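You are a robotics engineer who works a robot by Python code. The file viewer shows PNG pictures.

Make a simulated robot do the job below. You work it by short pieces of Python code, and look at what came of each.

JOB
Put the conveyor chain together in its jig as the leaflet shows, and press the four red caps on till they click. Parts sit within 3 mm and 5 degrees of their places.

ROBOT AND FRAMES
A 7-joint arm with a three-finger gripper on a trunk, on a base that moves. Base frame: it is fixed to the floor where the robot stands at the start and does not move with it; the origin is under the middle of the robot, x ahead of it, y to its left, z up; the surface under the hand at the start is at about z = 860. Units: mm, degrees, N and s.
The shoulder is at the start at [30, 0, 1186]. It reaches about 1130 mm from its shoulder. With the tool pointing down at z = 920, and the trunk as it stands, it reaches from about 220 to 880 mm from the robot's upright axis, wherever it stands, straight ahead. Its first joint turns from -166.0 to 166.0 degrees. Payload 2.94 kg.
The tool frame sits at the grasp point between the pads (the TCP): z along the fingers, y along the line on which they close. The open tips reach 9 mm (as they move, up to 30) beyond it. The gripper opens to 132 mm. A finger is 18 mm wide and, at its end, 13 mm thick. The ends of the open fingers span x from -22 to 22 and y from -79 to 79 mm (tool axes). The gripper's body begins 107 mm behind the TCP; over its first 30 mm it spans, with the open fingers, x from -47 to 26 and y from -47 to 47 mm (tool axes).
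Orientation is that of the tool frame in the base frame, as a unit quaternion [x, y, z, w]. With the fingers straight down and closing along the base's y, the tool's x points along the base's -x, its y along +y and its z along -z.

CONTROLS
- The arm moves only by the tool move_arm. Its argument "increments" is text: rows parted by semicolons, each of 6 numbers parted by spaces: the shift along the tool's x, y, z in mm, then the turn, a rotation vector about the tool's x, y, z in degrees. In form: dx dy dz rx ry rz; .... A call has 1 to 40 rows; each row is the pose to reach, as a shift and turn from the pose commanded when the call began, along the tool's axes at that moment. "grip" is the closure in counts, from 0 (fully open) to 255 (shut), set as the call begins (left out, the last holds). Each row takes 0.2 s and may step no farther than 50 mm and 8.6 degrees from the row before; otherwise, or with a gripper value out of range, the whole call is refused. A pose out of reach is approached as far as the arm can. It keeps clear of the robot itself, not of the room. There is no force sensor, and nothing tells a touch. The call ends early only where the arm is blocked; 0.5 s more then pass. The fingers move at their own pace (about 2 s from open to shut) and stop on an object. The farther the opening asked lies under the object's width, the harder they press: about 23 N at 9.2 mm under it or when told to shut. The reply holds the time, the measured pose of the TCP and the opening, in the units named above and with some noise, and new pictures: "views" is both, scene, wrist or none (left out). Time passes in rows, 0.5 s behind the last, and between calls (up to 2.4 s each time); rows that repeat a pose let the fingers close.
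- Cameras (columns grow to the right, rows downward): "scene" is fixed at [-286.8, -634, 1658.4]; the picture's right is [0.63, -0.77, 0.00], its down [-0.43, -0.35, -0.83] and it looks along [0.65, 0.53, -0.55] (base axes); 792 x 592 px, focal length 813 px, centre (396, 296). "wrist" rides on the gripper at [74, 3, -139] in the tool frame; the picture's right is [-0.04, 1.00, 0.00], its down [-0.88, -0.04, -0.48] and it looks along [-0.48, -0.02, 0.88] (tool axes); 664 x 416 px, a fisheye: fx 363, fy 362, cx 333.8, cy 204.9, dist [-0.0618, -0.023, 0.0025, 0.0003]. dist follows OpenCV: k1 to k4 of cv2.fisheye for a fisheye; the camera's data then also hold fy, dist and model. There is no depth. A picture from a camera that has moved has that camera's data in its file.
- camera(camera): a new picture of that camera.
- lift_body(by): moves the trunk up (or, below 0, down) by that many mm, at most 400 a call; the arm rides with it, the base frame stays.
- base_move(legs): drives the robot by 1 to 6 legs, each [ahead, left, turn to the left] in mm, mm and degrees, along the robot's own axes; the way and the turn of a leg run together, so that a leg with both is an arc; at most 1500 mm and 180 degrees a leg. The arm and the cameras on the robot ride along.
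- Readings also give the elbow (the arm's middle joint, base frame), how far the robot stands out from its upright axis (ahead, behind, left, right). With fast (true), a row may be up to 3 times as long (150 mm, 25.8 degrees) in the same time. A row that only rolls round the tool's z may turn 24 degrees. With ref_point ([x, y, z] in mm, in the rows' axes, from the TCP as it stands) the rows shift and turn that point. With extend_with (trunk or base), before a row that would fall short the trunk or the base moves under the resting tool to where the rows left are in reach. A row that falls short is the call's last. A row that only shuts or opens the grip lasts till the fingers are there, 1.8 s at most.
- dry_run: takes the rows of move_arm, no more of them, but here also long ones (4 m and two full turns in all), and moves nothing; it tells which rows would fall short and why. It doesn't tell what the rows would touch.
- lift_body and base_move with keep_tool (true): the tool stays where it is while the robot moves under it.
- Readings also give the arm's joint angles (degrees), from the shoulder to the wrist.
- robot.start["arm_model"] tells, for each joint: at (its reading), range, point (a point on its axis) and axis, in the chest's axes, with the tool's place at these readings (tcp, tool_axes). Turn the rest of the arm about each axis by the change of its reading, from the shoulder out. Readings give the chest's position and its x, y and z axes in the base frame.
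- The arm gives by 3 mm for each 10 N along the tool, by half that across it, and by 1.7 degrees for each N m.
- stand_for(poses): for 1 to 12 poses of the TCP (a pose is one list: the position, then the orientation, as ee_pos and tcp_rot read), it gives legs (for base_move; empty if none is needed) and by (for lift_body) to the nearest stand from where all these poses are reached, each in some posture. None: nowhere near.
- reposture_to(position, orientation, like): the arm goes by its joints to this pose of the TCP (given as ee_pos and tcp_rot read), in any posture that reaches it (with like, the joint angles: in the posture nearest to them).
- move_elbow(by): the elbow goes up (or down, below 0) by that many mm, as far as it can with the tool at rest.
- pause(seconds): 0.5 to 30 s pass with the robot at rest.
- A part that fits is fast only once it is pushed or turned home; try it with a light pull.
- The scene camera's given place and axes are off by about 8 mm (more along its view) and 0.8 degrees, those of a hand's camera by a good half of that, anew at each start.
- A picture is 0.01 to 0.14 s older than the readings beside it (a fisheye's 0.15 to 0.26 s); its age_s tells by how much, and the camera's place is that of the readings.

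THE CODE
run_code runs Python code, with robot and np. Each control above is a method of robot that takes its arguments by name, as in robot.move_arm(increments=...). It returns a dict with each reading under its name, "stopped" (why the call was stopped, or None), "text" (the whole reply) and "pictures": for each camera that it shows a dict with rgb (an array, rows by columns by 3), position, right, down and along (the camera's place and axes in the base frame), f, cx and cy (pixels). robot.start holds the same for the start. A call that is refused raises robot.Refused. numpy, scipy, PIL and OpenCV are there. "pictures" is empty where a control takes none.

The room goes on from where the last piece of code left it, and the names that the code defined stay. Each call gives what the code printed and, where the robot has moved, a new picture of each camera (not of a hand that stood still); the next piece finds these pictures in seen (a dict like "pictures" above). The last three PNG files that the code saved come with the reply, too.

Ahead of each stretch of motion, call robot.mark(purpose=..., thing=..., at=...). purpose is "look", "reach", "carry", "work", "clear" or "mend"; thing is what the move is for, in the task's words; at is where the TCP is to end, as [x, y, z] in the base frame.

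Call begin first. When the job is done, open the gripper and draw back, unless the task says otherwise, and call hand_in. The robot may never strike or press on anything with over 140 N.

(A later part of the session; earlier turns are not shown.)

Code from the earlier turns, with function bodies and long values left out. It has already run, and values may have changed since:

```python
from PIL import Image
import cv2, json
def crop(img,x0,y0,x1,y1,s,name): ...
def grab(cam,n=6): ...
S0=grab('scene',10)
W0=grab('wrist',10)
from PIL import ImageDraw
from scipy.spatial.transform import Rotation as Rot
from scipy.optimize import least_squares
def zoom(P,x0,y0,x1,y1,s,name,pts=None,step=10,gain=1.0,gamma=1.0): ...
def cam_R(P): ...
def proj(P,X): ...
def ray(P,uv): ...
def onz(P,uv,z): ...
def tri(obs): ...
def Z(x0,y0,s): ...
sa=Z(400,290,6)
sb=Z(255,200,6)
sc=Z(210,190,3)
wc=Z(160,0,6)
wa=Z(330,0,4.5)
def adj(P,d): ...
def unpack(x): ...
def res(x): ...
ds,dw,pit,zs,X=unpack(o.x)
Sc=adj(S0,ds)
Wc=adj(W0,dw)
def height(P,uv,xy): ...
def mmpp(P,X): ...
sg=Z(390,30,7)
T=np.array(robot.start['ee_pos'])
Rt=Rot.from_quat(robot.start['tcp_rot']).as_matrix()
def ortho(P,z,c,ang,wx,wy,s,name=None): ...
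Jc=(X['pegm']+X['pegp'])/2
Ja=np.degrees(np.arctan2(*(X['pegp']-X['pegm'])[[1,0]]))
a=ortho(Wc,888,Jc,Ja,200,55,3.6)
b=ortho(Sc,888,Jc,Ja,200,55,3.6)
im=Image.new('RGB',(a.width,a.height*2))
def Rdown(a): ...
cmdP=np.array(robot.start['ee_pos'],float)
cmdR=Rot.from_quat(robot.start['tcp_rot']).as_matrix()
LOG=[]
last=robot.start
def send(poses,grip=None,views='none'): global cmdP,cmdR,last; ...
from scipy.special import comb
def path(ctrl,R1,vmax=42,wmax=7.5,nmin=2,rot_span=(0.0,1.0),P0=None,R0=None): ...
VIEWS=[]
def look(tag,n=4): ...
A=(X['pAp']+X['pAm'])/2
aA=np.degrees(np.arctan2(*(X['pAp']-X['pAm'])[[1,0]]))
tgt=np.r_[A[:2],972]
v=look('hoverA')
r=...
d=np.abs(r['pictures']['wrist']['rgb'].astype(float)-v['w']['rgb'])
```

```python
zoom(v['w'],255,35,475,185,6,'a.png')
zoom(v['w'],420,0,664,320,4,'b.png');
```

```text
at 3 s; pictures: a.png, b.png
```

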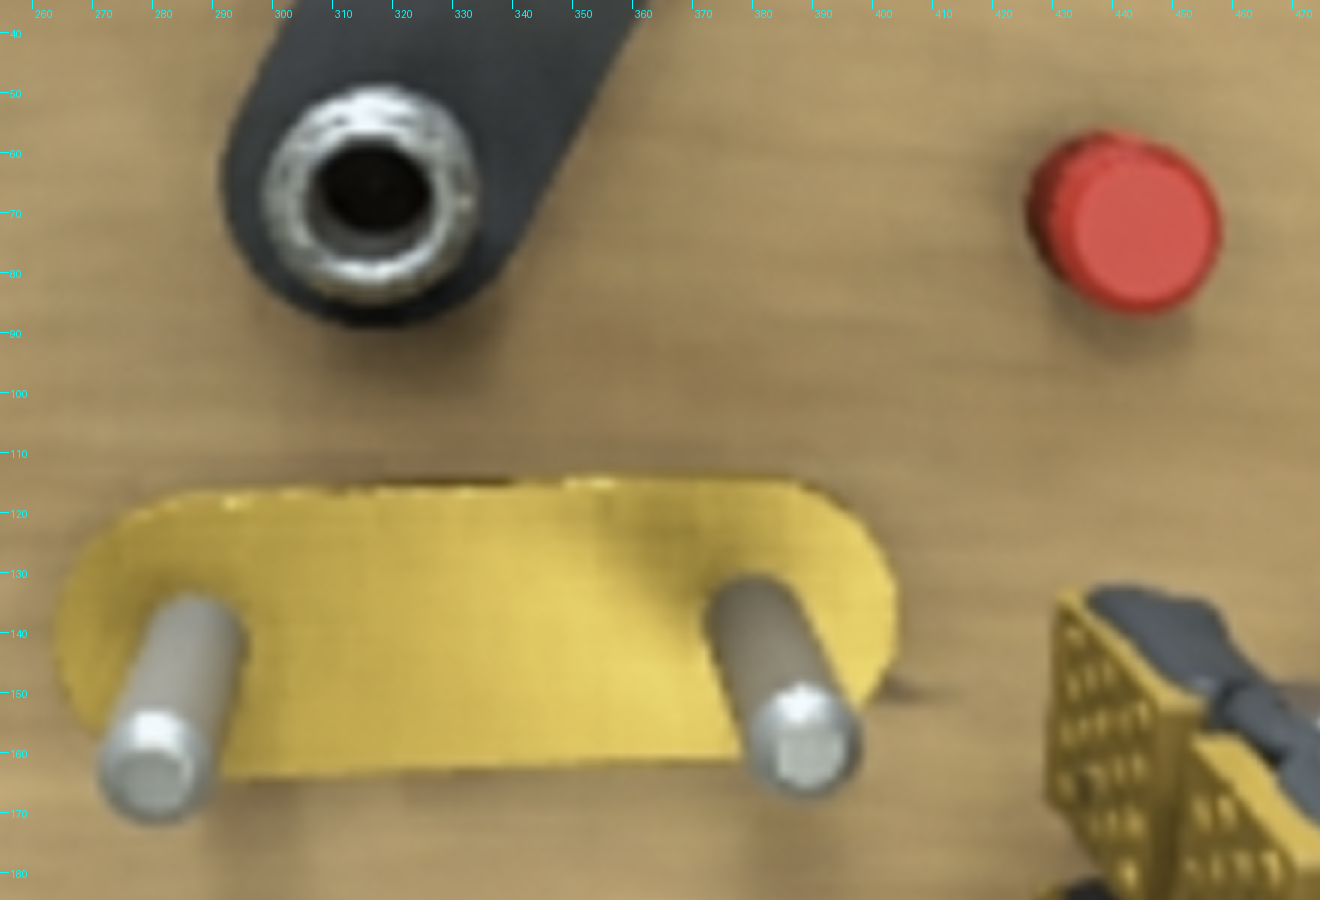

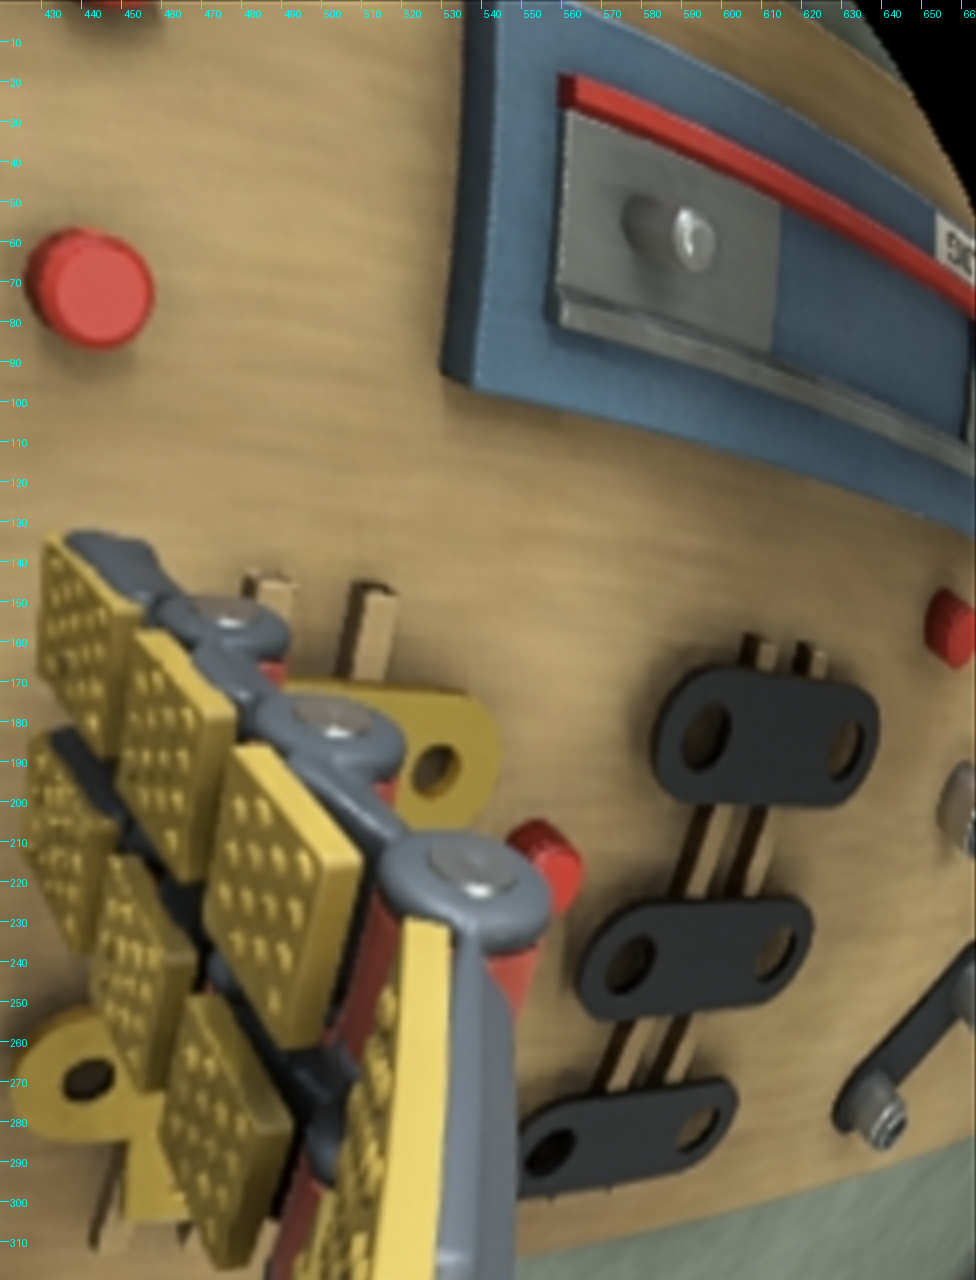

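```python
src=r'''
import numpy as np, cv2
from scipy.spatial.transform import Rotation as Rot
from scipy.optimize import least_squares
from scipy.ndimage import map_coordinates, gaussian_filter
D=dict(one=1.,pitch=63.5,R=17.,t=4.,pr=5.,ph=45.,pc=2.,br=10.75,bs=23.,bc=0.7,sr=8.5,bh=28.5,sc=1.,bore=6.,ih=8.9,oh=6.,rR=13.,rr=11.5,rh=17.,cr=10.,ch=13.,cc=1.2,
       jl=193.,jw=41.5,jh=12.,p0=14.,p1=113.,ri=18.,ro=24.,rz=19.,rl=180.,pegh=36.,tabv=32.,tabr=4.)
DK=list(D); E={k:np.eye(len(DK))[i] for i,k in enumerate(DK)}; O=0*E['one']
def Dv(): return np.array([D[k] for k in DK])
def solids(ty):
    e=E; hp=e['pitch']/2; S=[]
    # (kind, uc, half_len, r, z0, z1, chamfer, holes)
    if ty=='pin':
        S=[('s',O,hp,e['R'],O,e['t'],O,[])]+[('s',s*hp,O,e['pr'],e['t'],e['ph'],e['pc'],[]) for s in(-1,1)]
    if ty=='bush':
        S=[('s',O,hp,e['R'],O,e['t'],O,[])]+[('s',s*hp,O,e['br'],e['t'],e['bs'],e['bc'],[]) for s in(-1,1)]+[('s',s*hp,O,e['sr'],e['bs'],e['bh'],e['sc'],[(s*hp,O,e['bore'])]) for s in(-1,1)]
    if ty=='inner': S=[('s',O,hp,e['R'],O,e['t'],O,[(s*hp,O,e['ih']) for s in(-1,1)])]
    if ty=='outer': S=[('s',O,hp,e['R'],O,e['t'],O,[(s*hp,O,e['oh']) for s in(-1,1)])]
    if ty=='tab': S=[('s',O,hp,e['R'],O,e['t'],O,[(s*hp,O,e['oh']) for s in(-1,1)]+[(O,-e['tabv'],e['tabr'])]),('x',-17*e['one'],17*e['one'],-44*e['one'],-15*e['one'],O,e['t'])]
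    if ty=='roller': S=[('s',O,O,e['rR'],O,e['rh'],O,[(O,O,e['rr'])])]
    if ty=='cap': S=[('s',O,O,e['cr'],O,e['ch'],e['cc'],[])]
    if ty=='jig':
        zs=e['jh']+e['t']
        S=[('b',-e['jl'],e['jl'],-e['jw'],e['jw'],O,e['jh']),('b',-e['rl'],e['rl'],e['ri'],e['ro'],e['jh'],e['rz']),('x',-e['rl'],e['rl'],-e['ro'],-e['ri'],e['jh'],e['rz']),
           ('b',-e['p0'],e['p0'],-e['ri'],e['ri'],e['jh'],zs),('b',e['p1'],e['rl'],-e['ri'],e['ri'],e['jh'],zs),('b',-e['rl'],-e['p1'],-e['ri'],e['ri'],e['jh'],zs)]+[('s',s*5*hp,O,e['pr'],zs,e['pegh'],e['pc'],[]) for s in(-1,1)]
    return S
def objR(p): return Rot.from_rotvec(np.radians([p[4],p[5],0])).as_matrix()@Rot.from_euler('z',p[3],degrees=True).as_matrix()
def samples(ty,cl,sp=2.0):
    d=Dv(); L=[];Tn=[];Id=[]
    def add(u,v,z,t,i): L.append(np.stack([u,v,z])); Tn.append(t); Id.append(i)
    for si,s in enumerate(solids(ty)):
        if s[0]=='s':
            _,uc,hl,r,z0,z1,c,holes=s; rv=r@d; n=max(16,int(2*np.pi*rv/sp)); P=[]
            for a in (np.arange(n)+.5)*2*np.pi/n: P.append((uc+np.sign(np.cos(a))*hl,np.cos(a),np.sin(a)))
            m=int(2*(hl@d)/sp/1.5)
            for k in (np.arange(m)+.5)/max(m,1)*2-1: P+= [(uc+k*hl,0.,1.),(uc+k*hl,0.,-1.)]
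            for u0,nx,ny in P:
                w=cl-np.array([u0@d+rv*nx,rv*ny,z1@d]); f=w[0]*nx+w[1]*ny
                if f>0: add(u0+r*nx,r*ny,z0,(-ny,nx,0),si)
                elif f+w[2]>0 or c@d==0: add(u0+r*nx,r*ny,z1-c,(-ny,nx,0),si)
                else: add(u0+(r-c)*nx,(r-c)*ny,z1,(-ny,nx,0),si)
            if hl@d==0:
                w=cl[:2]-[uc@d,0]; dist=np.linalg.norm(w); a0=np.arctan2(w[1],w[0])
                if dist>rv*1.5:
                    h=(z1-c-z0)@d; m=int(h*dist/np.hypot(dist,cl[2])/sp)
                    for sg in(-1,1):
                        a=a0+sg*np.arccos(rv/dist)
                        for k in (np.arange(m)+.5)/max(m,1): add(uc+r*np.cos(a),r*np.sin(a),z0+k*(z1-c-z0),(0,0,1),si)
            for hu,hv,hr in holes:
                n=max(14,int(2*np.pi*(hr@d)/sp*1.3))
                for a in (np.arange(n)+.5)*2*np.pi/n: add(hu+hr*np.cos(a),hv+hr*np.sin(a),z1,(-np.sin(a),np.cos(a),0),100+si)
        elif s[0]=='b':
            _,u0,u1,v0,v1,z0,z1=s
            for (ua,va,ub,vb,nx,ny) in[(u0,v0,u1,v0,0,-1),(u0,v1,u1,v1,0,1),(u0,v0,u0,v1,-1,0),(u1,v0,u1,v1,1,0)]:
                if si>=3 and ny!=0: continue
                ln=np.hypot((ub-ua)@d,(vb-va)@d); m=int(ln/(sp*(3 if ny else 1)))
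                for k in (np.arange(m)+.5)/max(m,1):
                    u=ua+k*(ub-ua);v=va+k*(vb-va); w=cl-np.array([u@d,v@d,z1@d]); f=w[0]*nx+w[1]*ny
                    if f>0 and si==1 and ny==-1: add(u,v,z0+E['t'] if (abs(u@d)<D['p0'] or abs(u@d)>D['p1']) else z0,(-ny,nx,0),si)
                    elif f>0 and si>=3: add(u,v,z1,(-ny,nx,0),si)
                    else: add(u,v,z0 if f>0 else z1,(-ny,nx,0),si)
    return np.array(L),np.array(Tn,float),np.array(Id)
def inside(ty,q,eps=0.35):
    d=Dv(); m=np.zeros(q.shape[:-1],bool); u,v,z=q[...,0],q[...,1],q[...,2]
    for s in solids(ty):
        if s[0]=='s':
            uc,hl,r,z0,z1,c=[a@d for a in s[1:7]]
            rad=np.hypot(np.maximum(np.abs(u-uc)-hl,0),v)
            k=(rad<r-eps)&(z>z0-0.01)&(z<z1-eps)&(rad-r+z-z1+c<-eps)
            for hu,hv,hr in s[7]: k&=np.hypot(u-hu@d,v-hv@d)>hr@d+eps
        else:
            u0,u1,v0,v1,z0,z1=[a@d for a in s[1:7]]; k=(u>u0+eps)&(u<u1-eps)&(v>v0+eps)&(v<v1-eps)&(z>z0-0.01)&(z<z1-eps)
        m|=k
    return m
'''
open('mdl.py','w').write(src); exec(src)
src2=r'''
RCT=np.array([[-0.0437,-0.8785,-0.4758],[0.9991,-0.0375,-0.0227],[0.0021,-0.4763,0.8793]]); U_,_,V_=np.linalg.svd(RCT); RCT=U_@V_; PCT=np.array([74.,3.4,-138.6])
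def toolpose(v):
    R=cam_R(v['w'])@RCT.T; return v['w']['position']-R@PCT,R
def tipz(g): return 30-57*(1-np.sqrt(max(1-((g/2-21.8)/57)**2,0.01)))
def in_hand(q,g,mg=1.5):
    x,y,z=q[...,0],q[...,1],q[...,2]; tz=tipz(g); h=g/2
    th=np.where(z>tz-22,14,20)+mg
    f=(z<tz+mg)&(z>tz-80)&(((y>h-mg)&(y<h+th)&(np.abs(x)<23+mg))|((y<-h+mg)&(y>-h-th)&(np.abs(x)<11+mg)))
    f|=(z<=tz-72)&(z>-115)&(np.abs(x)<26)&(np.abs(y)>min(h,20)-6)&(np.abs(y)<max(h,25)+22)
    f|=(z<-98)&(z>-400)&(x>-55)&(x<32)&(np.abs(y)<55)
    return f
def getcam(v,c,dv=None):
    P=adj(v[c],CAL[c]); dv=v.get('dv'+c) if dv is None else dv
    return P if dv is None else adj(P,dv)
def gen(v,c,names,sp=None):
    P=getcam(v,c); objs=v['objs']; T,R=toolpose(v); out={}
    for n in names:
        ty,p=objs[n]; Ro=objR(p); cl=(P['position']-p[:3])@Ro
        dist=np.linalg.norm(cl); s=sp or max(1.2,2.2*dist/P['f'])
        L,Tn,Id=samples(ty,cl,s); Xw=(L@Dv())@Ro.T+p[:3]; uv=proj(P,Xw); H,W=P['rgb'].shape[:2]
        ok=(uv[:,0]>6)&(uv[:,0]<W-7)&(uv[:,1]>6)&(uv[:,1]<H-7)
        if c=='w': ok&=np.hypot(uv[:,0]-P['cx'],uv[:,1]-P['cy'])<310
        L,Tn,Id,Xw=L[ok],Tn[ok],Id[ok],Xw[ok]
        if len(L)==0: continue
        dr=P['position']-Xw; dr/=np.linalg.norm(dr,axis=1,keepdims=True)
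        q=Xw[:,None]+dr[:,None]*np.r_[np.arange(0.8,40,0.8),np.arange(40,130,1.5)][None,:,None]; occ=np.zeros(len(Xw),bool)
        for m,(ty2,p2) in objs.items():
            if np.linalg.norm(p2[:2]-p[:2])<(330 if 'jig' in(ty,ty2) else 170): occ|=inside(ty2,(q-p2[:3])@objR(p2),0.35 if m==n else -0.6 if abs(p2[2]-p[2])<1 else 0.1).any(1)
        q=Xw[:,None]+dr[:,None]*np.arange(0,(150 if c=='s' else 120)*2.5,2.)[None,:,None]
        q=(q-T)@R; ih=in_hand(q,v['gap'])
        if c=='w': ih&=q[...,2]>-125
        occ|=ih.any(1)
        if (~occ).sum(): out[n]=(L[~occ],Tn[~occ],Id[~occ])
    return out
def prep(P):
    if 'lab' not in P:
        f=P['rgb'].astype(np.float32)
        y=f@np.float32([.3,.59,.11]); P['lab']=np.stack([y,(f[...,0]-f[...,1])*1.0,(f[...,1]-f[...,2])*1.0],0)
    return P['lab']
def match(v,c,G,w,minc=4.0):
    P=getcam(v,c); lab=prep(v[c]); M={}
    for n,(L,Tn,Id) in G.items():
        ty,p=v['objs'][n]; Ro=objR(p); Xw=(L@Dv())@Ro.T+p[:3]; uv=proj(P,Xw); t=proj(P,Xw+0.1*Tn@Ro.T)-uv; t/=np.linalg.norm(t,axis=1,keepdims=True)+1e-9
        nr=np.stack([-t[:,1],t[:,0]],1); s=np.arange(-w-1,w+1.01,0.25); pr=0
        for k in(-0.8,0,0.8):
            q=uv[:,None]+nr[:,None]*s[None,:,None]+k*t[:,None]
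            pr=pr+np.stack([map_coordinates(ch,[q[...,1],q[...,0]],order=1,mode='nearest') for ch in lab],-1)/3
        g=np.linalg.norm(pr[:,6:]-pr[:,:-6],axis=-1)/1.5; s2=s[3:-3]
        pk=(g[:,1:-1]>=g[:,:-2])&(g[:,1:-1]>g[:,2:]); sc=np.sqrt(g[:,1:-1])*pk*np.exp(-0.5*(s2[1:-1]/(0.7*w))**2)
        i=sc.argmax(1)+1; r=np.arange(len(i)); a,b,cc=g[r,i-1],g[r,i],g[r,i+1]
        off=s2[i]+0.25*np.clip(0.5*(a-cc)/(a-2*b+cc-1e-9),-1,1); ok=(sc.max(1)>0)&(b>minc)
        wt=np.clip(b/15,0.3,1)
        if ok.sum(): M[n]=(L[ok],(uv+nr*off[:,None])[ok],nr[ok],wt[ok],Id[ok])
    return M
def overlay(v,c,names,box,s,name=None,gain=1.0,gamma=1.0):
    P=getcam(v,c); G=gen(v,c,names); pts=[]
    for n,(L,Tn,Id) in G.items():
        p=v['objs'][n][1]; pts+=list(proj(P,(L@Dv())@objR(p).T+p[:3]))
    return zoom(v[c],*box,s,name,pts=pts,step=20,gain=gain,gamma=gamma)
'''
open('mdl2.py','w').write(src2); exec(src2)
CAL={'w':dw.copy(),'s':ds.copy()}
zb=873.
def lk(a,b,z): m=(X[a]+X[b])/2; d=X[a]-X[b]; return np.array([m[0],m[1],z,np.degrees(np.arctan2(d[1],d[0])),0,0])
X['b2p']=onz(Sc,sb(977,354),901.1)
OBJ={'jig':('jig',lk('pegp','pegm',zb)),'pA':('pin',lk('pAp','pAm',zb)),'pB':('pin',lk('pBp','pBm',zb)),
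 'b1':('bush',lk('b1n','b1f',zb)),'b2':('bush',lk('b2p','b2m',zb)),'b3':('bush',lk('b3n','b3f',zb)),
 'i1':('inner',lk('i1p','i1m',zb+8)),'i2':('inner',lk('i2p','i2m',zb+8)),'i3':('inner',lk('i3p','i3m',zb+8)),'o1':('outer',lk('o1p','o1m',zb+8)),'o2':('tab',lk('o2p','o2m',zb+8))}
for k in('c1','c2','c3','c4'): OBJ[k]=('cap',np.r_[X[k][:2],zb,0,0,0])
for n,b in [('r1',(893,593)),('r2',(689,415)),('r3',(881,352)),('r4',(485,355)),('r5',(650,237)),('r6',(724,137))]: OBJ[n]=('roller',np.r_[onz(Sc,sb(*b),zb),0,0,0])
for vv in VIEWS: vv['objs']=dict(OBJ)
overlay(VIEWS[0],'s',list(OBJ),(260,200,630,490),4,'a.png')
overlay(VIEWS[0],'w',list(OBJ),(160,0,640,280),3,'b.png');
```

```text
at 3 s; pictures: a.png, b.png
```

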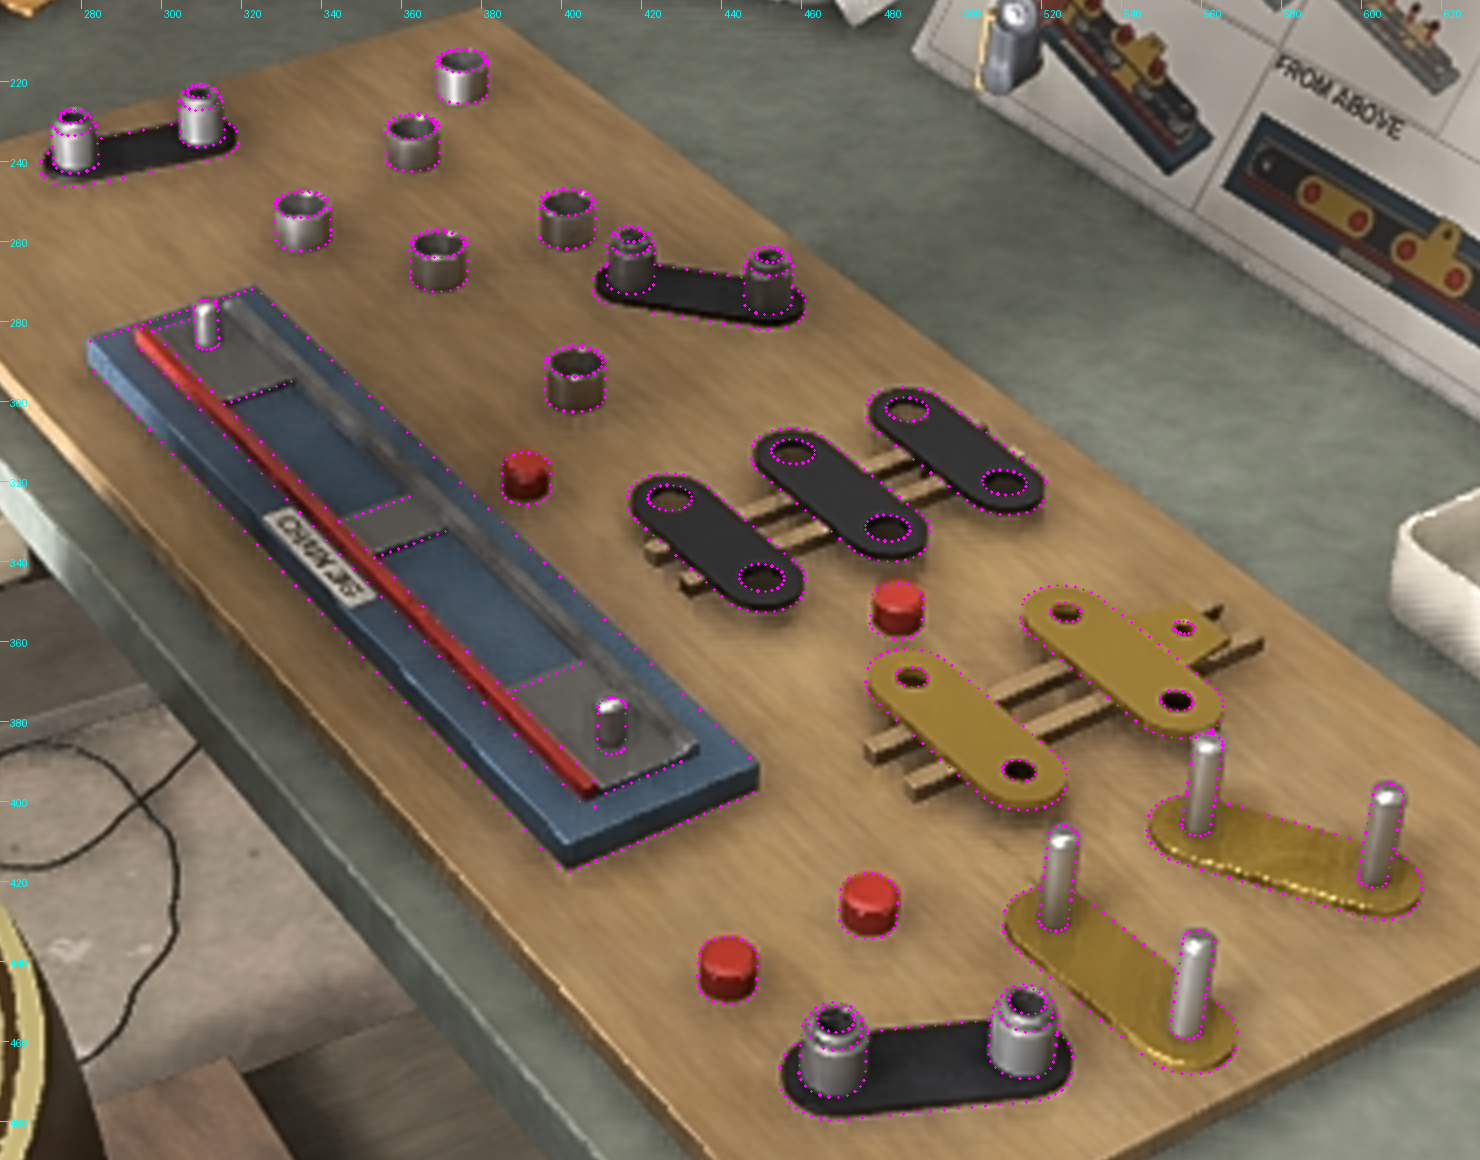

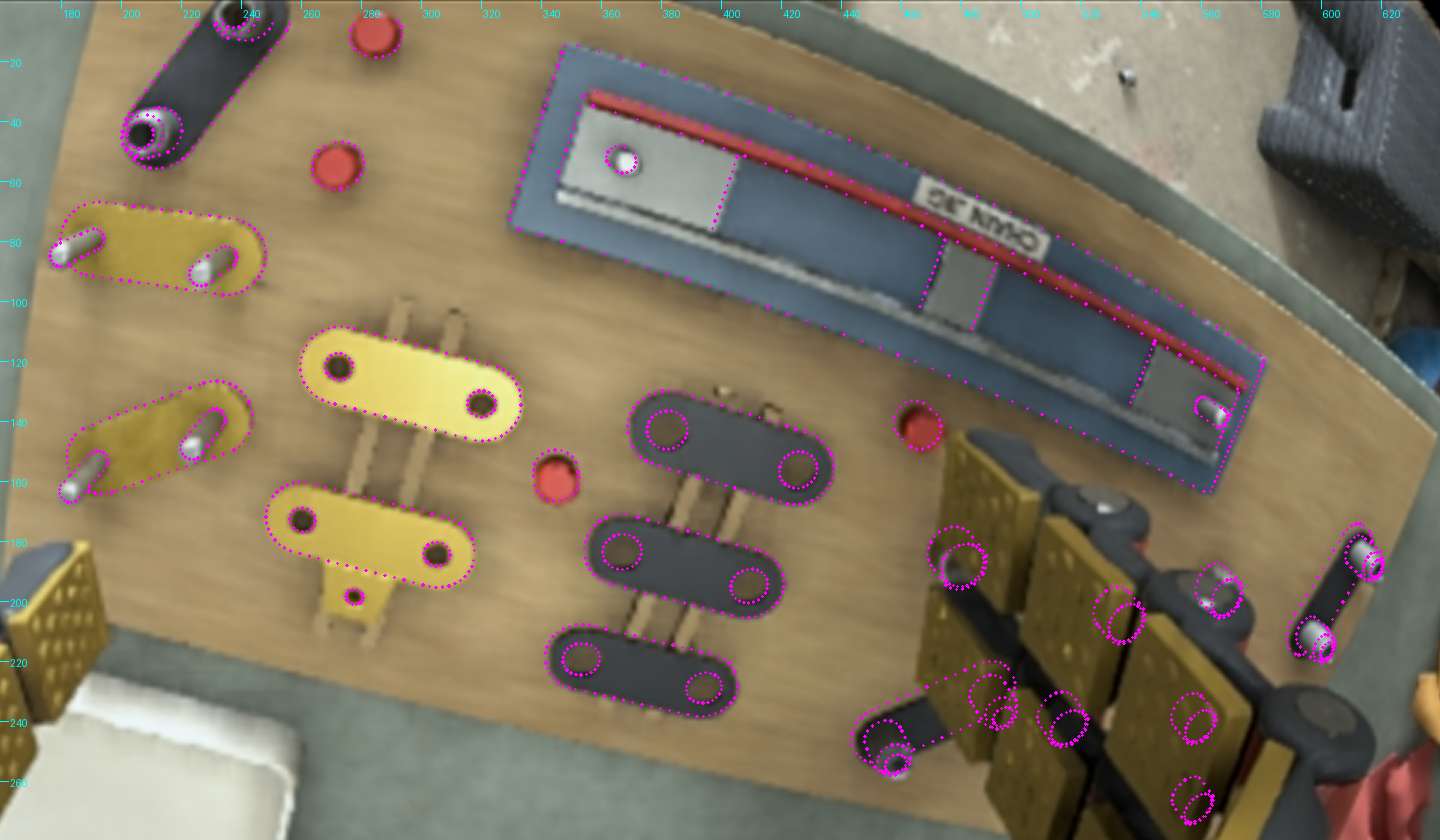

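```python
src2=src2.replace("""        q=Xw[:,None]+dr[:,None]*np.arange(0,(150 if c=='s' else 120)*2.5,2.)[None,:,None]
""","""        if c=='s': q=Xw[:,None]+dr[:,None]*np.arange(0,600,2.)[None,:,None]
        else: q=P['position']-dr[:,None]*np.minimum(np.arange(30,230,1.5)[None,:],np.linalg.norm(P['position']-Xw,axis=1)[:,None])[...,None]
        if ty=='tab': lp=L@Dv(); occ|=(np.abs(lp[:,0])<19)&(lp[:,1]<-10)&(Id<100)
""")
src2+=r'''
def par(targets,sig,mean=None):   # targets: list of (container,key)
    return dict(t=targets,sig=sig,base=[c[k] for c,k in targets],off=0. if mean is None else targets[0][0][targets[0][1]]-mean)
def solve(jobs,pars,ws=(3,2,1.5),extra=None,sig=0.35,verbose=True,minc=4.0):
    x=np.zeros(len(pars))
    def setx(x):
        for p,xi in zip(pars,x):
            for (c,k),b in zip(p['t'],p['base']): c[k]=b+xi
    sg=np.array([p['sig'] for p in pars]); of=np.array([p['off'] for p in pars])
    for it,w in enumerate(ws):
        setx(x)
        if it in(0,len(ws)-2): Gs=[gen(v,c,names) for v,c,names in jobs]
        Ms=[match(v,c,G,w if c=='w' else min(w,max(1.5,w*0.6)),minc) for (v,c,_),G in zip(jobs,Gs)]
        def parts():
            d=Dv(); out=[]
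            for (v,c,_),M in zip(jobs,Ms):
                if not M: out.append(np.zeros(0)); continue
                P=getcam(v,c); Xs=np.vstack([(M[n][0]@d)@objR(v['objs'][n][1]).T+v['objs'][n][1][:3] for n in M])
                out.append(((proj(P,Xs)-np.vstack([M[n][1] for n in M]))*np.vstack([M[n][2] for n in M])).sum(1))
            return out
        wt=np.concatenate([M[n][3] for M in Ms for n in M])
        def f(x):
            setx(x); r=np.concatenate(parts()); return r,np.r_[(x+of)/sg,extra() if extra else []]
        for k in range(2):
            r0,p0=f(x); J=[];Jp=[]
            for i in range(len(x)):
                xx=x.copy(); xx[i]+=0.01; r,p=f(xx); J.append((r-r0)/0.01); Jp.append((p-p0)/0.01)
            J=np.array(J).T;Jp=np.array(Jp).T; dx=np.zeros(len(x)); cs=max(0.4,w*0.25)
            for kk in range(12):
                rr=r0+J@dx; W=wt/(1+(rr/cs)**2)/sig**2/4
                Hs=J.T@(J*W[:,None])+Jp.T@Jp; dx=-np.linalg.solve(Hs,J.T@(W*r0)+Jp.T@p0)
            x=x+dx
    setx(x)
    if verbose: print('fit',[(v['tag'],c,len(r),round(float(np.median(np.abs(r))),2)) for (v,c,_),r in zip(jobs,parts()) if len(r)])
    return x,np.sqrt(np.diag(np.linalg.inv(Hs)))
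def objpars(p,ty,s=5,yaw=5,z=0,tilt=0):
    o=[par([(p,0)],s),par([(p,1)],s)]
    if ty not in('cap','roller') and yaw: o.append(par([(p,3)],yaw))
    if z: o.append(par([(p,2)],z))
    if tilt: o+=[par([(p,4)],tilt),par([(p,5)],tilt)]
    return o
def dvpars(v,sp=0.3,sr=0.06):
    if 'dvw' not in v: v['dvw']=np.zeros(6)
    return [par([(v['dvw'],i)],sp if i<3 else sr,0.) for i in range(6)]
'''
open('mdl2.py','w').write(src2); exec(src2)
import time; t0=time.time()
v1=VIEWS[1]
x,e=solve([(v1,'w',list(OBJ))],dvpars(v1,5,1),ws=(8,6,4,3,2)); print(np.round(v1['dvw'],2))
def calpars():
    return [par([(CAL['w'],i)],s,0.) for i,s in enumerate([2.5,2.5,4,.27,.27,.27])]+[par([(CAL['s'],i)],s,0.) for i,s in enumerate([4,4,8,.46,.46,.46])]
def dimpars(keys,s=1.): return [par([(D,k)],s) for k in keys]
pars=calpars()+dvpars(v1)+dvpars(VIEWS[0])+[par([(OBJ[n][1],2) for n in OBJ],10),par([(OBJ[n][1],2) for n in('i1','i2','i3','o1','o2')],3)]+dimpars([k for k in DK if k not in('one','pc','bc','sc','cc')])
for n,(ty,p) in OBJ.items(): pars+=objpars(p,ty)
x,e=solve([(VIEWS[0],'s',list(OBJ)),(VIEWS[0],'w',list(OBJ)),(v1,'w',list(OBJ))],pars,ws=(2.5,2,1.5,1.5))
print(time.time()-t0,{k:np.round(c,2) for k,c in CAL.items()},np.round(v1['dvw'],2),np.round(VIEWS[0]['dvw'],2)); print(np.round(e[:26],2))
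print({k:round(float(c),2) for k,c in D.items()})
for n in OBJ: print(n,np.round(OBJ[n][1][:4],2))
overlay(v1,'w',list(OBJ),(240,0,664,320),3.4,'a.png');
```

```text
fit [('hoverA', 'w', 902, 0.37)]
[-3.39 -0.18  1.05 -0.01  0.09 -0.06]
fit [('start', 's', 1722, 0.15), ('start', 'w', 1276, 0.2), ('hoverA', 'w', 873, 0.16)]
13.41521430015564 {'w': array([-1.16,  0.43, -0.82, -0.3 ,  0.52,  0.17]), 's': array([ 2.28,  6.32,  5.24, -0.09,  0.38,  0.1 ])} [-0.37  0.15 -0.15 -0.06 -0.03 -0.03] [ 0.35 -0.15  0.15  0.04  0.05  0.04]
[1.   1.27 1.9  0.08 0.08 0.11 2.22 1.97 2.29 0.05 0.1  0.08 0.27 0.28
 0.27 0.05 0.05 0.04 0.27 0.28 0.27 0.05 0.05 0.04 2.04 2.05]
{'one': 1.0, 'pitch': 63.0, 'R': 16.71, 't': 3.77, 'pr': 5.87, 'ph': 44.52, 'pc': 2.0, 'br': 10.54, 'bs': 22.16, 'bc': 0.7, 'sr': 8.14, 'bh': 25.96, 'sc': 1.0, 'bore': 6.2, 'ih': 8.77, 'oh': 5.72, 'rR': 11.82, 'rr': 10.59, 'rh': 17.84, 'cr': 9.7, 'ch': 12.93, 'cc': 1.2, 'jl': 192.83, 'jw': 41.19, 'jh': 13.8, 'p0': 13.9, 'p1': 112.37, 'ri': 17.58, 'ro': 25.1, 'rz': 17.95, 'rl': 180.99, 'pegh': 34.01, 'tabv': 31.11, 'tabr': 3.39}
jig [492.51  66.68 875.67  71.12]
pA [ 465.79 -281.2   875.67   74.69]
pB [ 555.9  -295.52  875.67  104.19]
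b1 [ 390.19 -253.88  875.67  136.51]
b2 [728.13  89.88 875.67 112.49]
b3 [663.57 378.07 875.67 151.44]
i1 [571.69 -34.27 883.62  71.04]
i2 [629.63 -53.84 883.62  71.14]
i3 [685.99 -73.18 883.62  71.06]
o1 [ 536.53 -174.01  883.62   71.21]
o2 [ 606.9  -198.27  883.62   71.04]
c1 [563.55  56.44 875.67   0.  ]
c2 [ 584.91 -112.81  875.67    0.  ]
c3 [ 438.7  -198.2   875.67    0.  ]
c4 [ 382.43 -178.91  875.67    0.  ]
r1 [628.6   81.63 875.67   0.  ]
r2 [666.03 190.6  875.67   0.  ]
r3 [731.05 168.4  875.67   0.  ]
r4 [653.05 262.35 875.67   0.  ]
r5 [740.68 270.07 875.67   0.  ]
r6 [808.68 295.79 875.67   0.  ]
at 3 s; pictures: a.png
```

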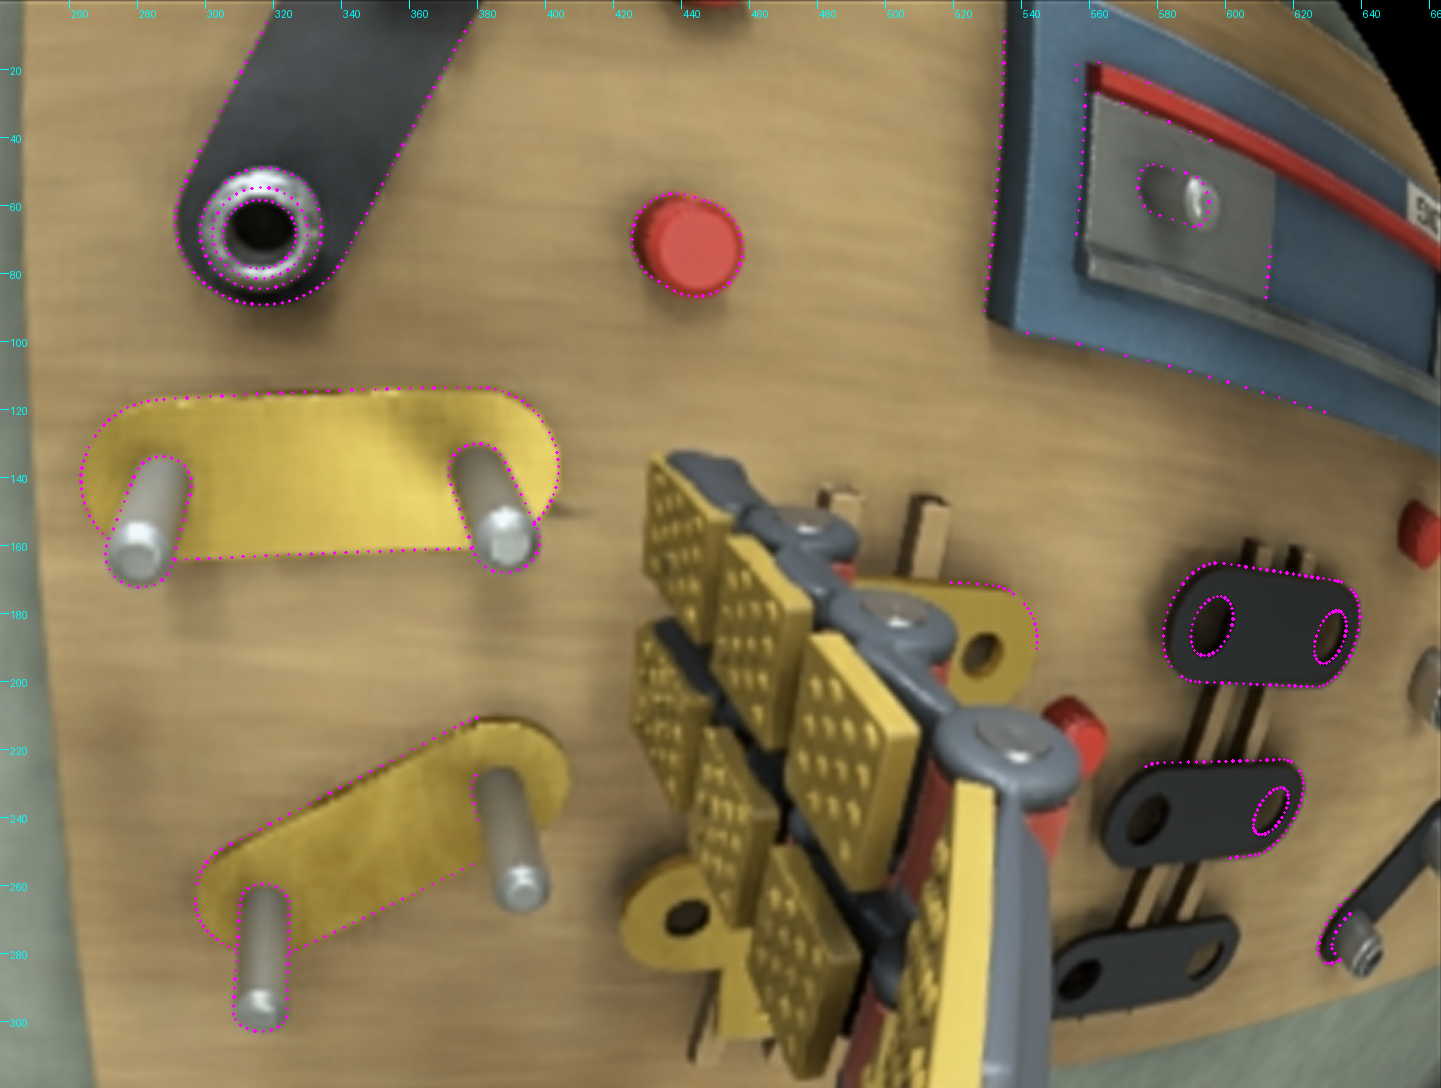

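```python
a=zoom(v1['w'],205,155,255,215,10,None); b=zoom(v1['w'],415,125,465,215,10,None)
im=Image.new('RGB',(1000,900)); im.paste(a,(0,0)); im.paste(b,(500,0)); im.save('a.png')
zoom(v1['s'],490,360,595,440,11,'b.png');
for vv in VIEWS:
    T,R=toolpose(vv); print(np.round(T,1),np.round(T-vv['cmdP'],1),np.round(np.degrees(Rot.from_matrix(R@vv['cmdR'].T).as_rotvec()),2))
```

```text
[ 481.6 -127.2 1192. ] [0.  0.8 0. ] [ 0.03 -0.05  0.05]
[ 461.9 -280.8  973.4] [-2.6  1.4  1.4] [0.32 0.01 0.2 ]
at 3 s; pictures: a.png, b.png
```

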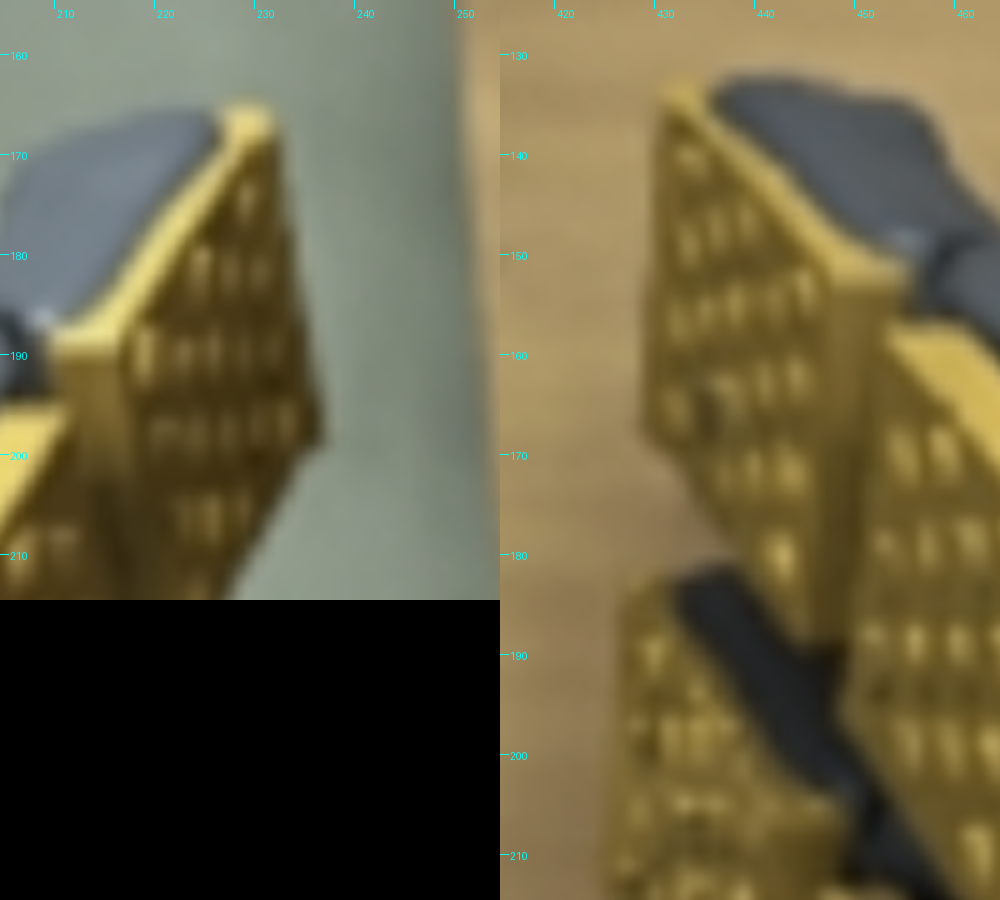

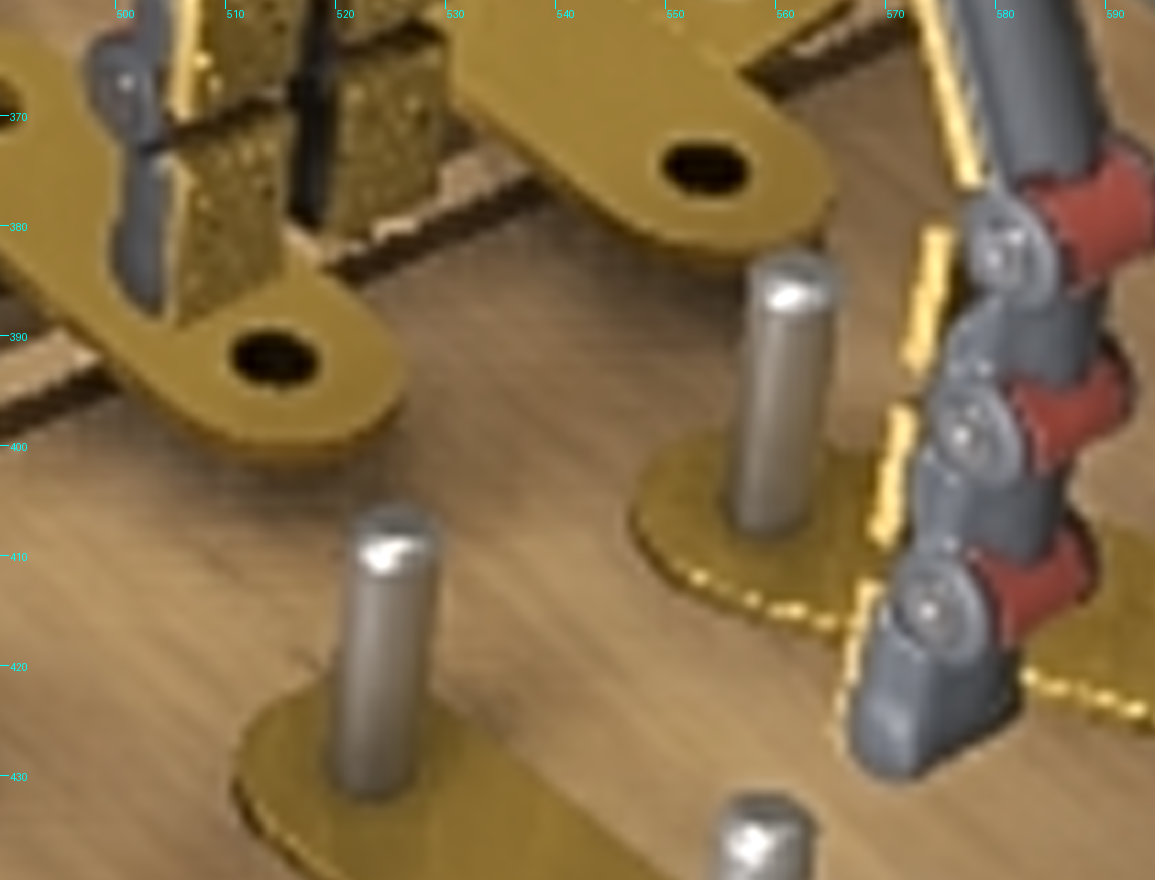

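```python
T,R=toolpose(v1); Pw=getcam(v1,'w'); Ps=getcam(v1,'s')
for n,a,b in [('f1 near tip',(505.3,389.3),(430.6,134)),('f1 far tip',(515,384.5),(428.7,168)),('f1 top',(506.5,375),(447.5,153.3)),('f2 near tip',(519,382),(426.3,183.5)),('thumb near',(565.5,427),(231.8,166.5))]:
    Xf,e=tri([(Ps,np.array(a)),(Pw,np.array(b))]); print(n,np.round((Xf-T)@R,1),e)
def toolray(v,uv,axis,val):
    P=getcam(v,'w'); T,R=toolpose(v); o=(P['position']-T)@R; d=ray(P,np.array(uv,float))@R; return o+d*(val-o[axis])/d[axis]
for uv,y in [((430.6,134),48),((428.7,168),48),((426.3,183.5),48),((447.5,153.3),48),((231.8,166.5),-48),((237,198.5),-48),((216.3,189.5),-48)]: print(uv,np.round(toolray(v1,uv,1,y),1),np.round(toolray(v1,uv,2,23.6),1))
print(tipz(95.9),tipz(131.7),tipz(75),tipz(20),tipz(0))
```

```text
f1 near tip [23.2 46.4 18.5] [array([0.3, 0. ]), array([ 0.5, -0.5])]
f1 far tip [ 5.6 46.6 18.9] [array([ 0.3, -0. ]), array([ 0.5, -0.6])]
f1 top [22.1 48.  -4.2] [array([0.3, 0. ]), array([ 0.6, -0.6])]
f2 near tip [-1.5 45.8 17.4] [array([ 0.7, -0.1]), array([ 1.1, -1.6])]
thumb near [ 10.  -49.8  20.1] [array([ 0., -0.]), array([ 0. , -0.1])]
(430.6, 134) [20.9 48.  25. ] [21.3 47.6 23.6]
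(428.7, 168) [ 2.8 48.  24.7] [ 3.3 47.7 23.6]
(426.3, 183.5) [-7.1 48.  27.2] [-5.4 47.  23.6]
(447.5, 153.3) [21.6 48.  -3.4] [11.2 57.2 23.6]
(231.8, 166.5) [ 12.3 -48.   14.4] [  8.6 -51.   23.6]
(237, 198.5) [ -4.7 -48.   13.9] [ -9.6 -51.1  23.6]
(216.3, 189.5) [ 13.  -48.  -11.7] [ -3.7 -61.7  23.6]
23.64758138351722 9.174542153287863 27.795164020194342 28.765222137099034 25.666497890024928
at 3 s; pictures: none, as the robot has not moved
```

```python
CEN=np.array([1.0,-1.5,0.])   # grip centre line in my tool frame
def cnt(g): return int(round(np.clip((131.7-g)/0.5114,0,255)))
def corr(v,Td,Rd):
    T,R=toolpose(v); return Td+(v['cmdP']-T), (v['cmdR']@R.T)@Rd
def grasp_pose(p,z,yaw=None):
    Rd=Rdown(p[3] if yaw is None else yaw); return np.r_[p[:2],z]-Rd@CEN,Rd
Td,Rd=grasp_pose(OBJ['pA'][1],922); Pc,Rc=corr(v1,Td,Rd)
send(path([Pc+[0,0,25],Pc],Rc,vmax=18))
v=look('atA'); v['objs']=dict(OBJ)
T,R=toolpose(v); print(np.round(T-Td,2),np.round(np.degrees(Rot.from_matrix(R@Rd.T).as_rotvec()),2))
x,e=solve([(v,'w',list(OBJ))],dvpars(v,3,0.3),ws=(5,3,2,1.5)); print(np.round(v['dvw'],2))
overlay(v,'w',list(OBJ),(190,20,490,260),4,'a.png');
```

```text
t 4.3 n 4 cmd [ 469.8 -281.4  920.6] err [-0.5  1.4  1.4] rot [ 0.29 -0.22  0.22] gap 95.9 
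[ 1.83  0.7  -0.03] [-0.09 -0.19  0.09]
fit [('atA', 'w', 771, 0.18)]
[-0.37  0.93 -2.16  0.    0.09 -0.03]
at 4 s; pictures: scene, wrist, a.png
```

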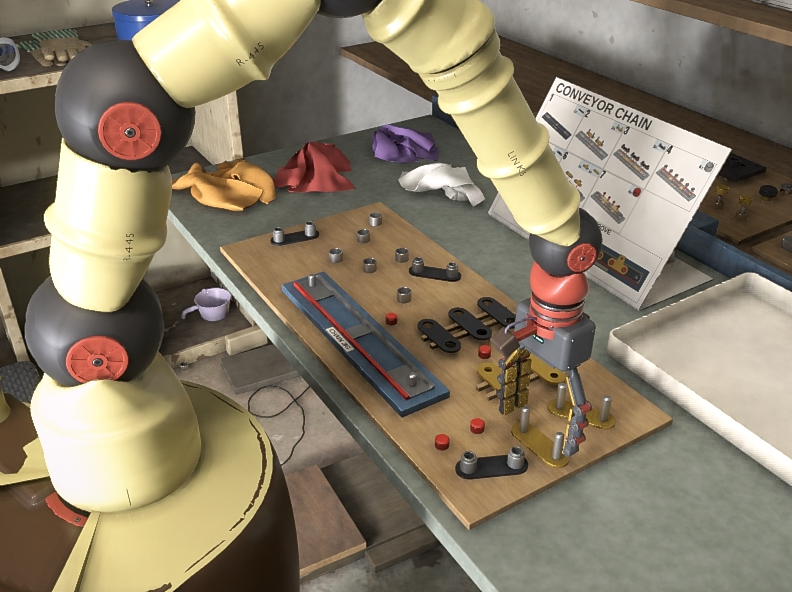

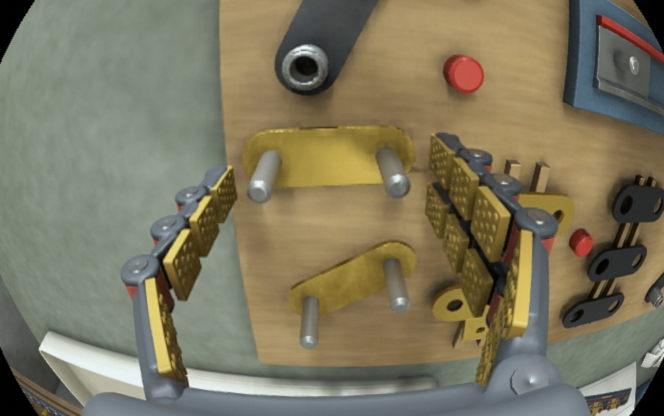

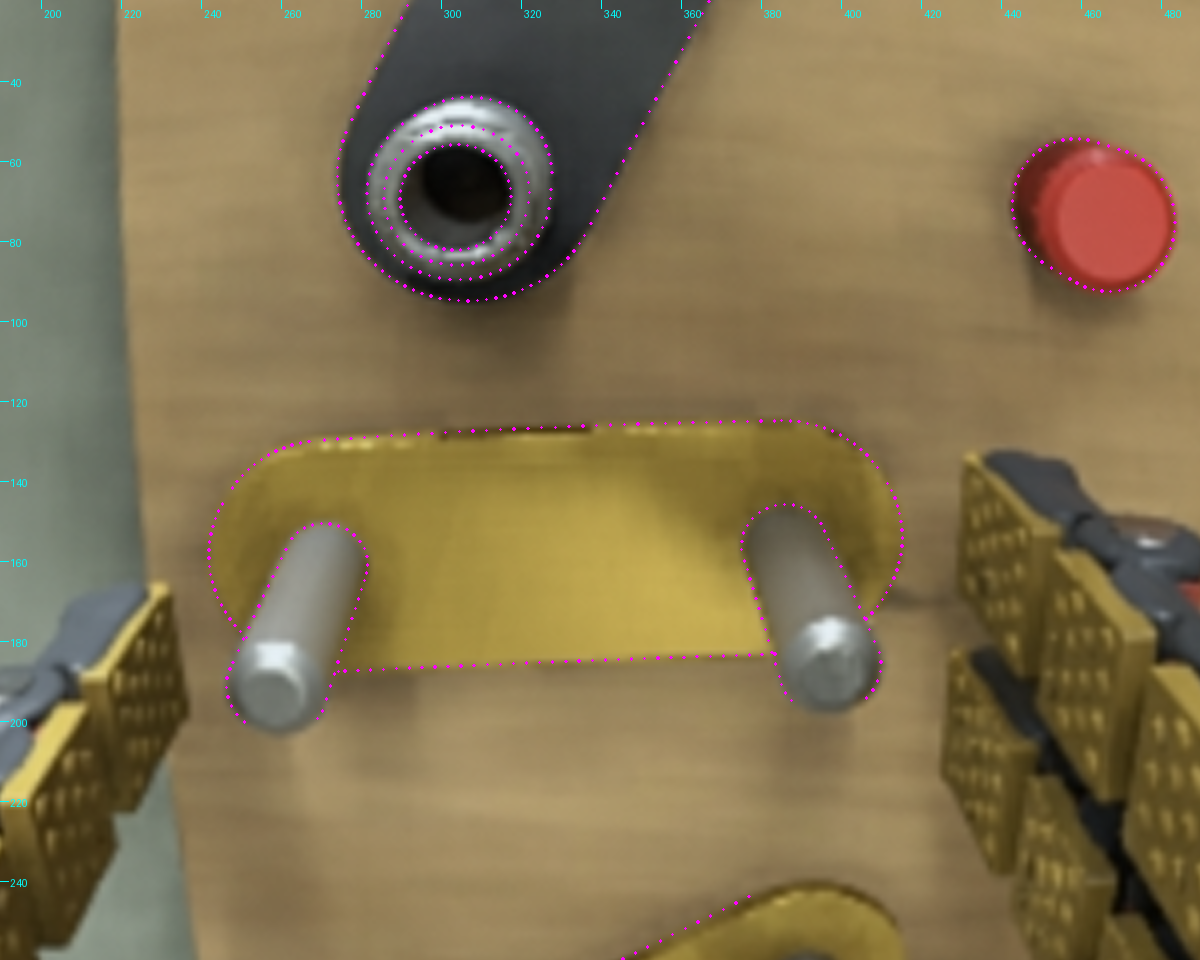

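```python
def gray(P): return cv2.cvtColor(P['rgb'],cv2.COLOR_RGB2GRAY).astype(np.float32)
w2=grab('wrist',3); print(w2['position'],v['w']['position'],seen['wrist']['position'],last['ee_pos'])
print(cv2.phaseCorrelate(gray(w2)[20:200,240:420],gray(v['w'])[20:200,240:420]))
def fullBA(views,sp=0.3,sr=0.06,ws=(2,1.5,1.5),dims=True,extra_pars=[]):
    pars=calpars()+[par([(OBJ0[n][1],2) for n in OBJ0],10),par([(OBJ0[n][1],2) for n in('i1','i2','i3','o1','o2')],3)]
    for vv in views: pars+=dvpars(vv,sp,sr)
    if dims: pars+=dimpars([k for k in DK if k not in('one','pc','bc','sc','cc')],0.7)
    for n,(ty,p) in OBJ0.items(): pars+=objpars(p,ty)
    st=lambda vv:[n for n in vv['objs'] if vv['objs'][n][1] is OBJ0[n][1]]
    x,e=solve([(VIEWS[0],'s',list(OBJ0))]+[(vv,'w',st(vv)) for vv in views],pars+extra_pars,ws=ws)
    print({k:np.round(c,2) for k,c in CAL.items()},np.round(e[:14],2))
    for vv in views: print(vv['tag'],np.round(vv['dvw'],2))
    print({k:round(float(c),2) for k,c in D.items()}); print(np.round(OBJ0['jig'][1],2),np.round(OBJ0['i1'][1],2))
OBJ0=dict(OBJ)
fullBA(VIEWS)
```

```text
[ 398.  -256.4 1060.3] [ 398.  -256.4 1060.3] [ 398.  -256.4 1060.3] [469.3, -280.0, 922.0]
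((-0.018613044653065458, -0.007270154516021421), 0.9771743722609532)
fit [('start', 's', 1720, 0.15), ('start', 'w', 1253, 0.21), ('hoverA', 'w', 876, 0.15), ('atA', 'w', 734, 0.15)]
{'w': array([-1.46,  2.21, -2.11, -0.28,  0.55,  0.16]), 's': array([ 2.88,  5.37,  1.98, -0.08,  0.37,  0.09])} [0.97 1.24 1.88 0.07 0.07 0.11 2.17 1.95 2.02 0.05 0.1  0.08 2.03 2.04]
start [ 0.44 -0.21  0.36  0.04  0.04  0.05]
hoverA [-0.21 -0.13  0.62 -0.04 -0.07 -0.03]
atA [-0.25  0.37 -1.   -0.02  0.06 -0.01]
{'one': 1.0, 'pitch': 63.21, 'R': 16.79, 't': 3.77, 'pr': 5.91, 'ph': 44.66, 'pc': 2.0, 'br': 10.57, 'bs': 22.3, 'bc': 0.7, 'sr': 8.22, 'bh': 25.79, 'sc': 1.0, 'bore': 6.34, 'ih': 8.77, 'oh': 5.73, 'rR': 11.64, 'rr': 10.57, 'rh': 18.2, 'cr': 9.78, 'ch': 12.89, 'cc': 1.2, 'jl': 193.4, 'jw': 41.31, 'jh': 13.97, 'p0': 13.95, 'p1': 112.67, 'ri': 17.63, 'ro': 25.25, 'rz': 17.85, 'rl': 181.63, 'pegh': 33.43, 'tabv': 31.1, 'tabr': 3.38}
[493.64  67.24 875.89  71.13   0.     0.  ] [573.12 -33.97 883.88  71.08   0.     0.  ]
at 4 s; pictures: none, as the robot has not moved
```

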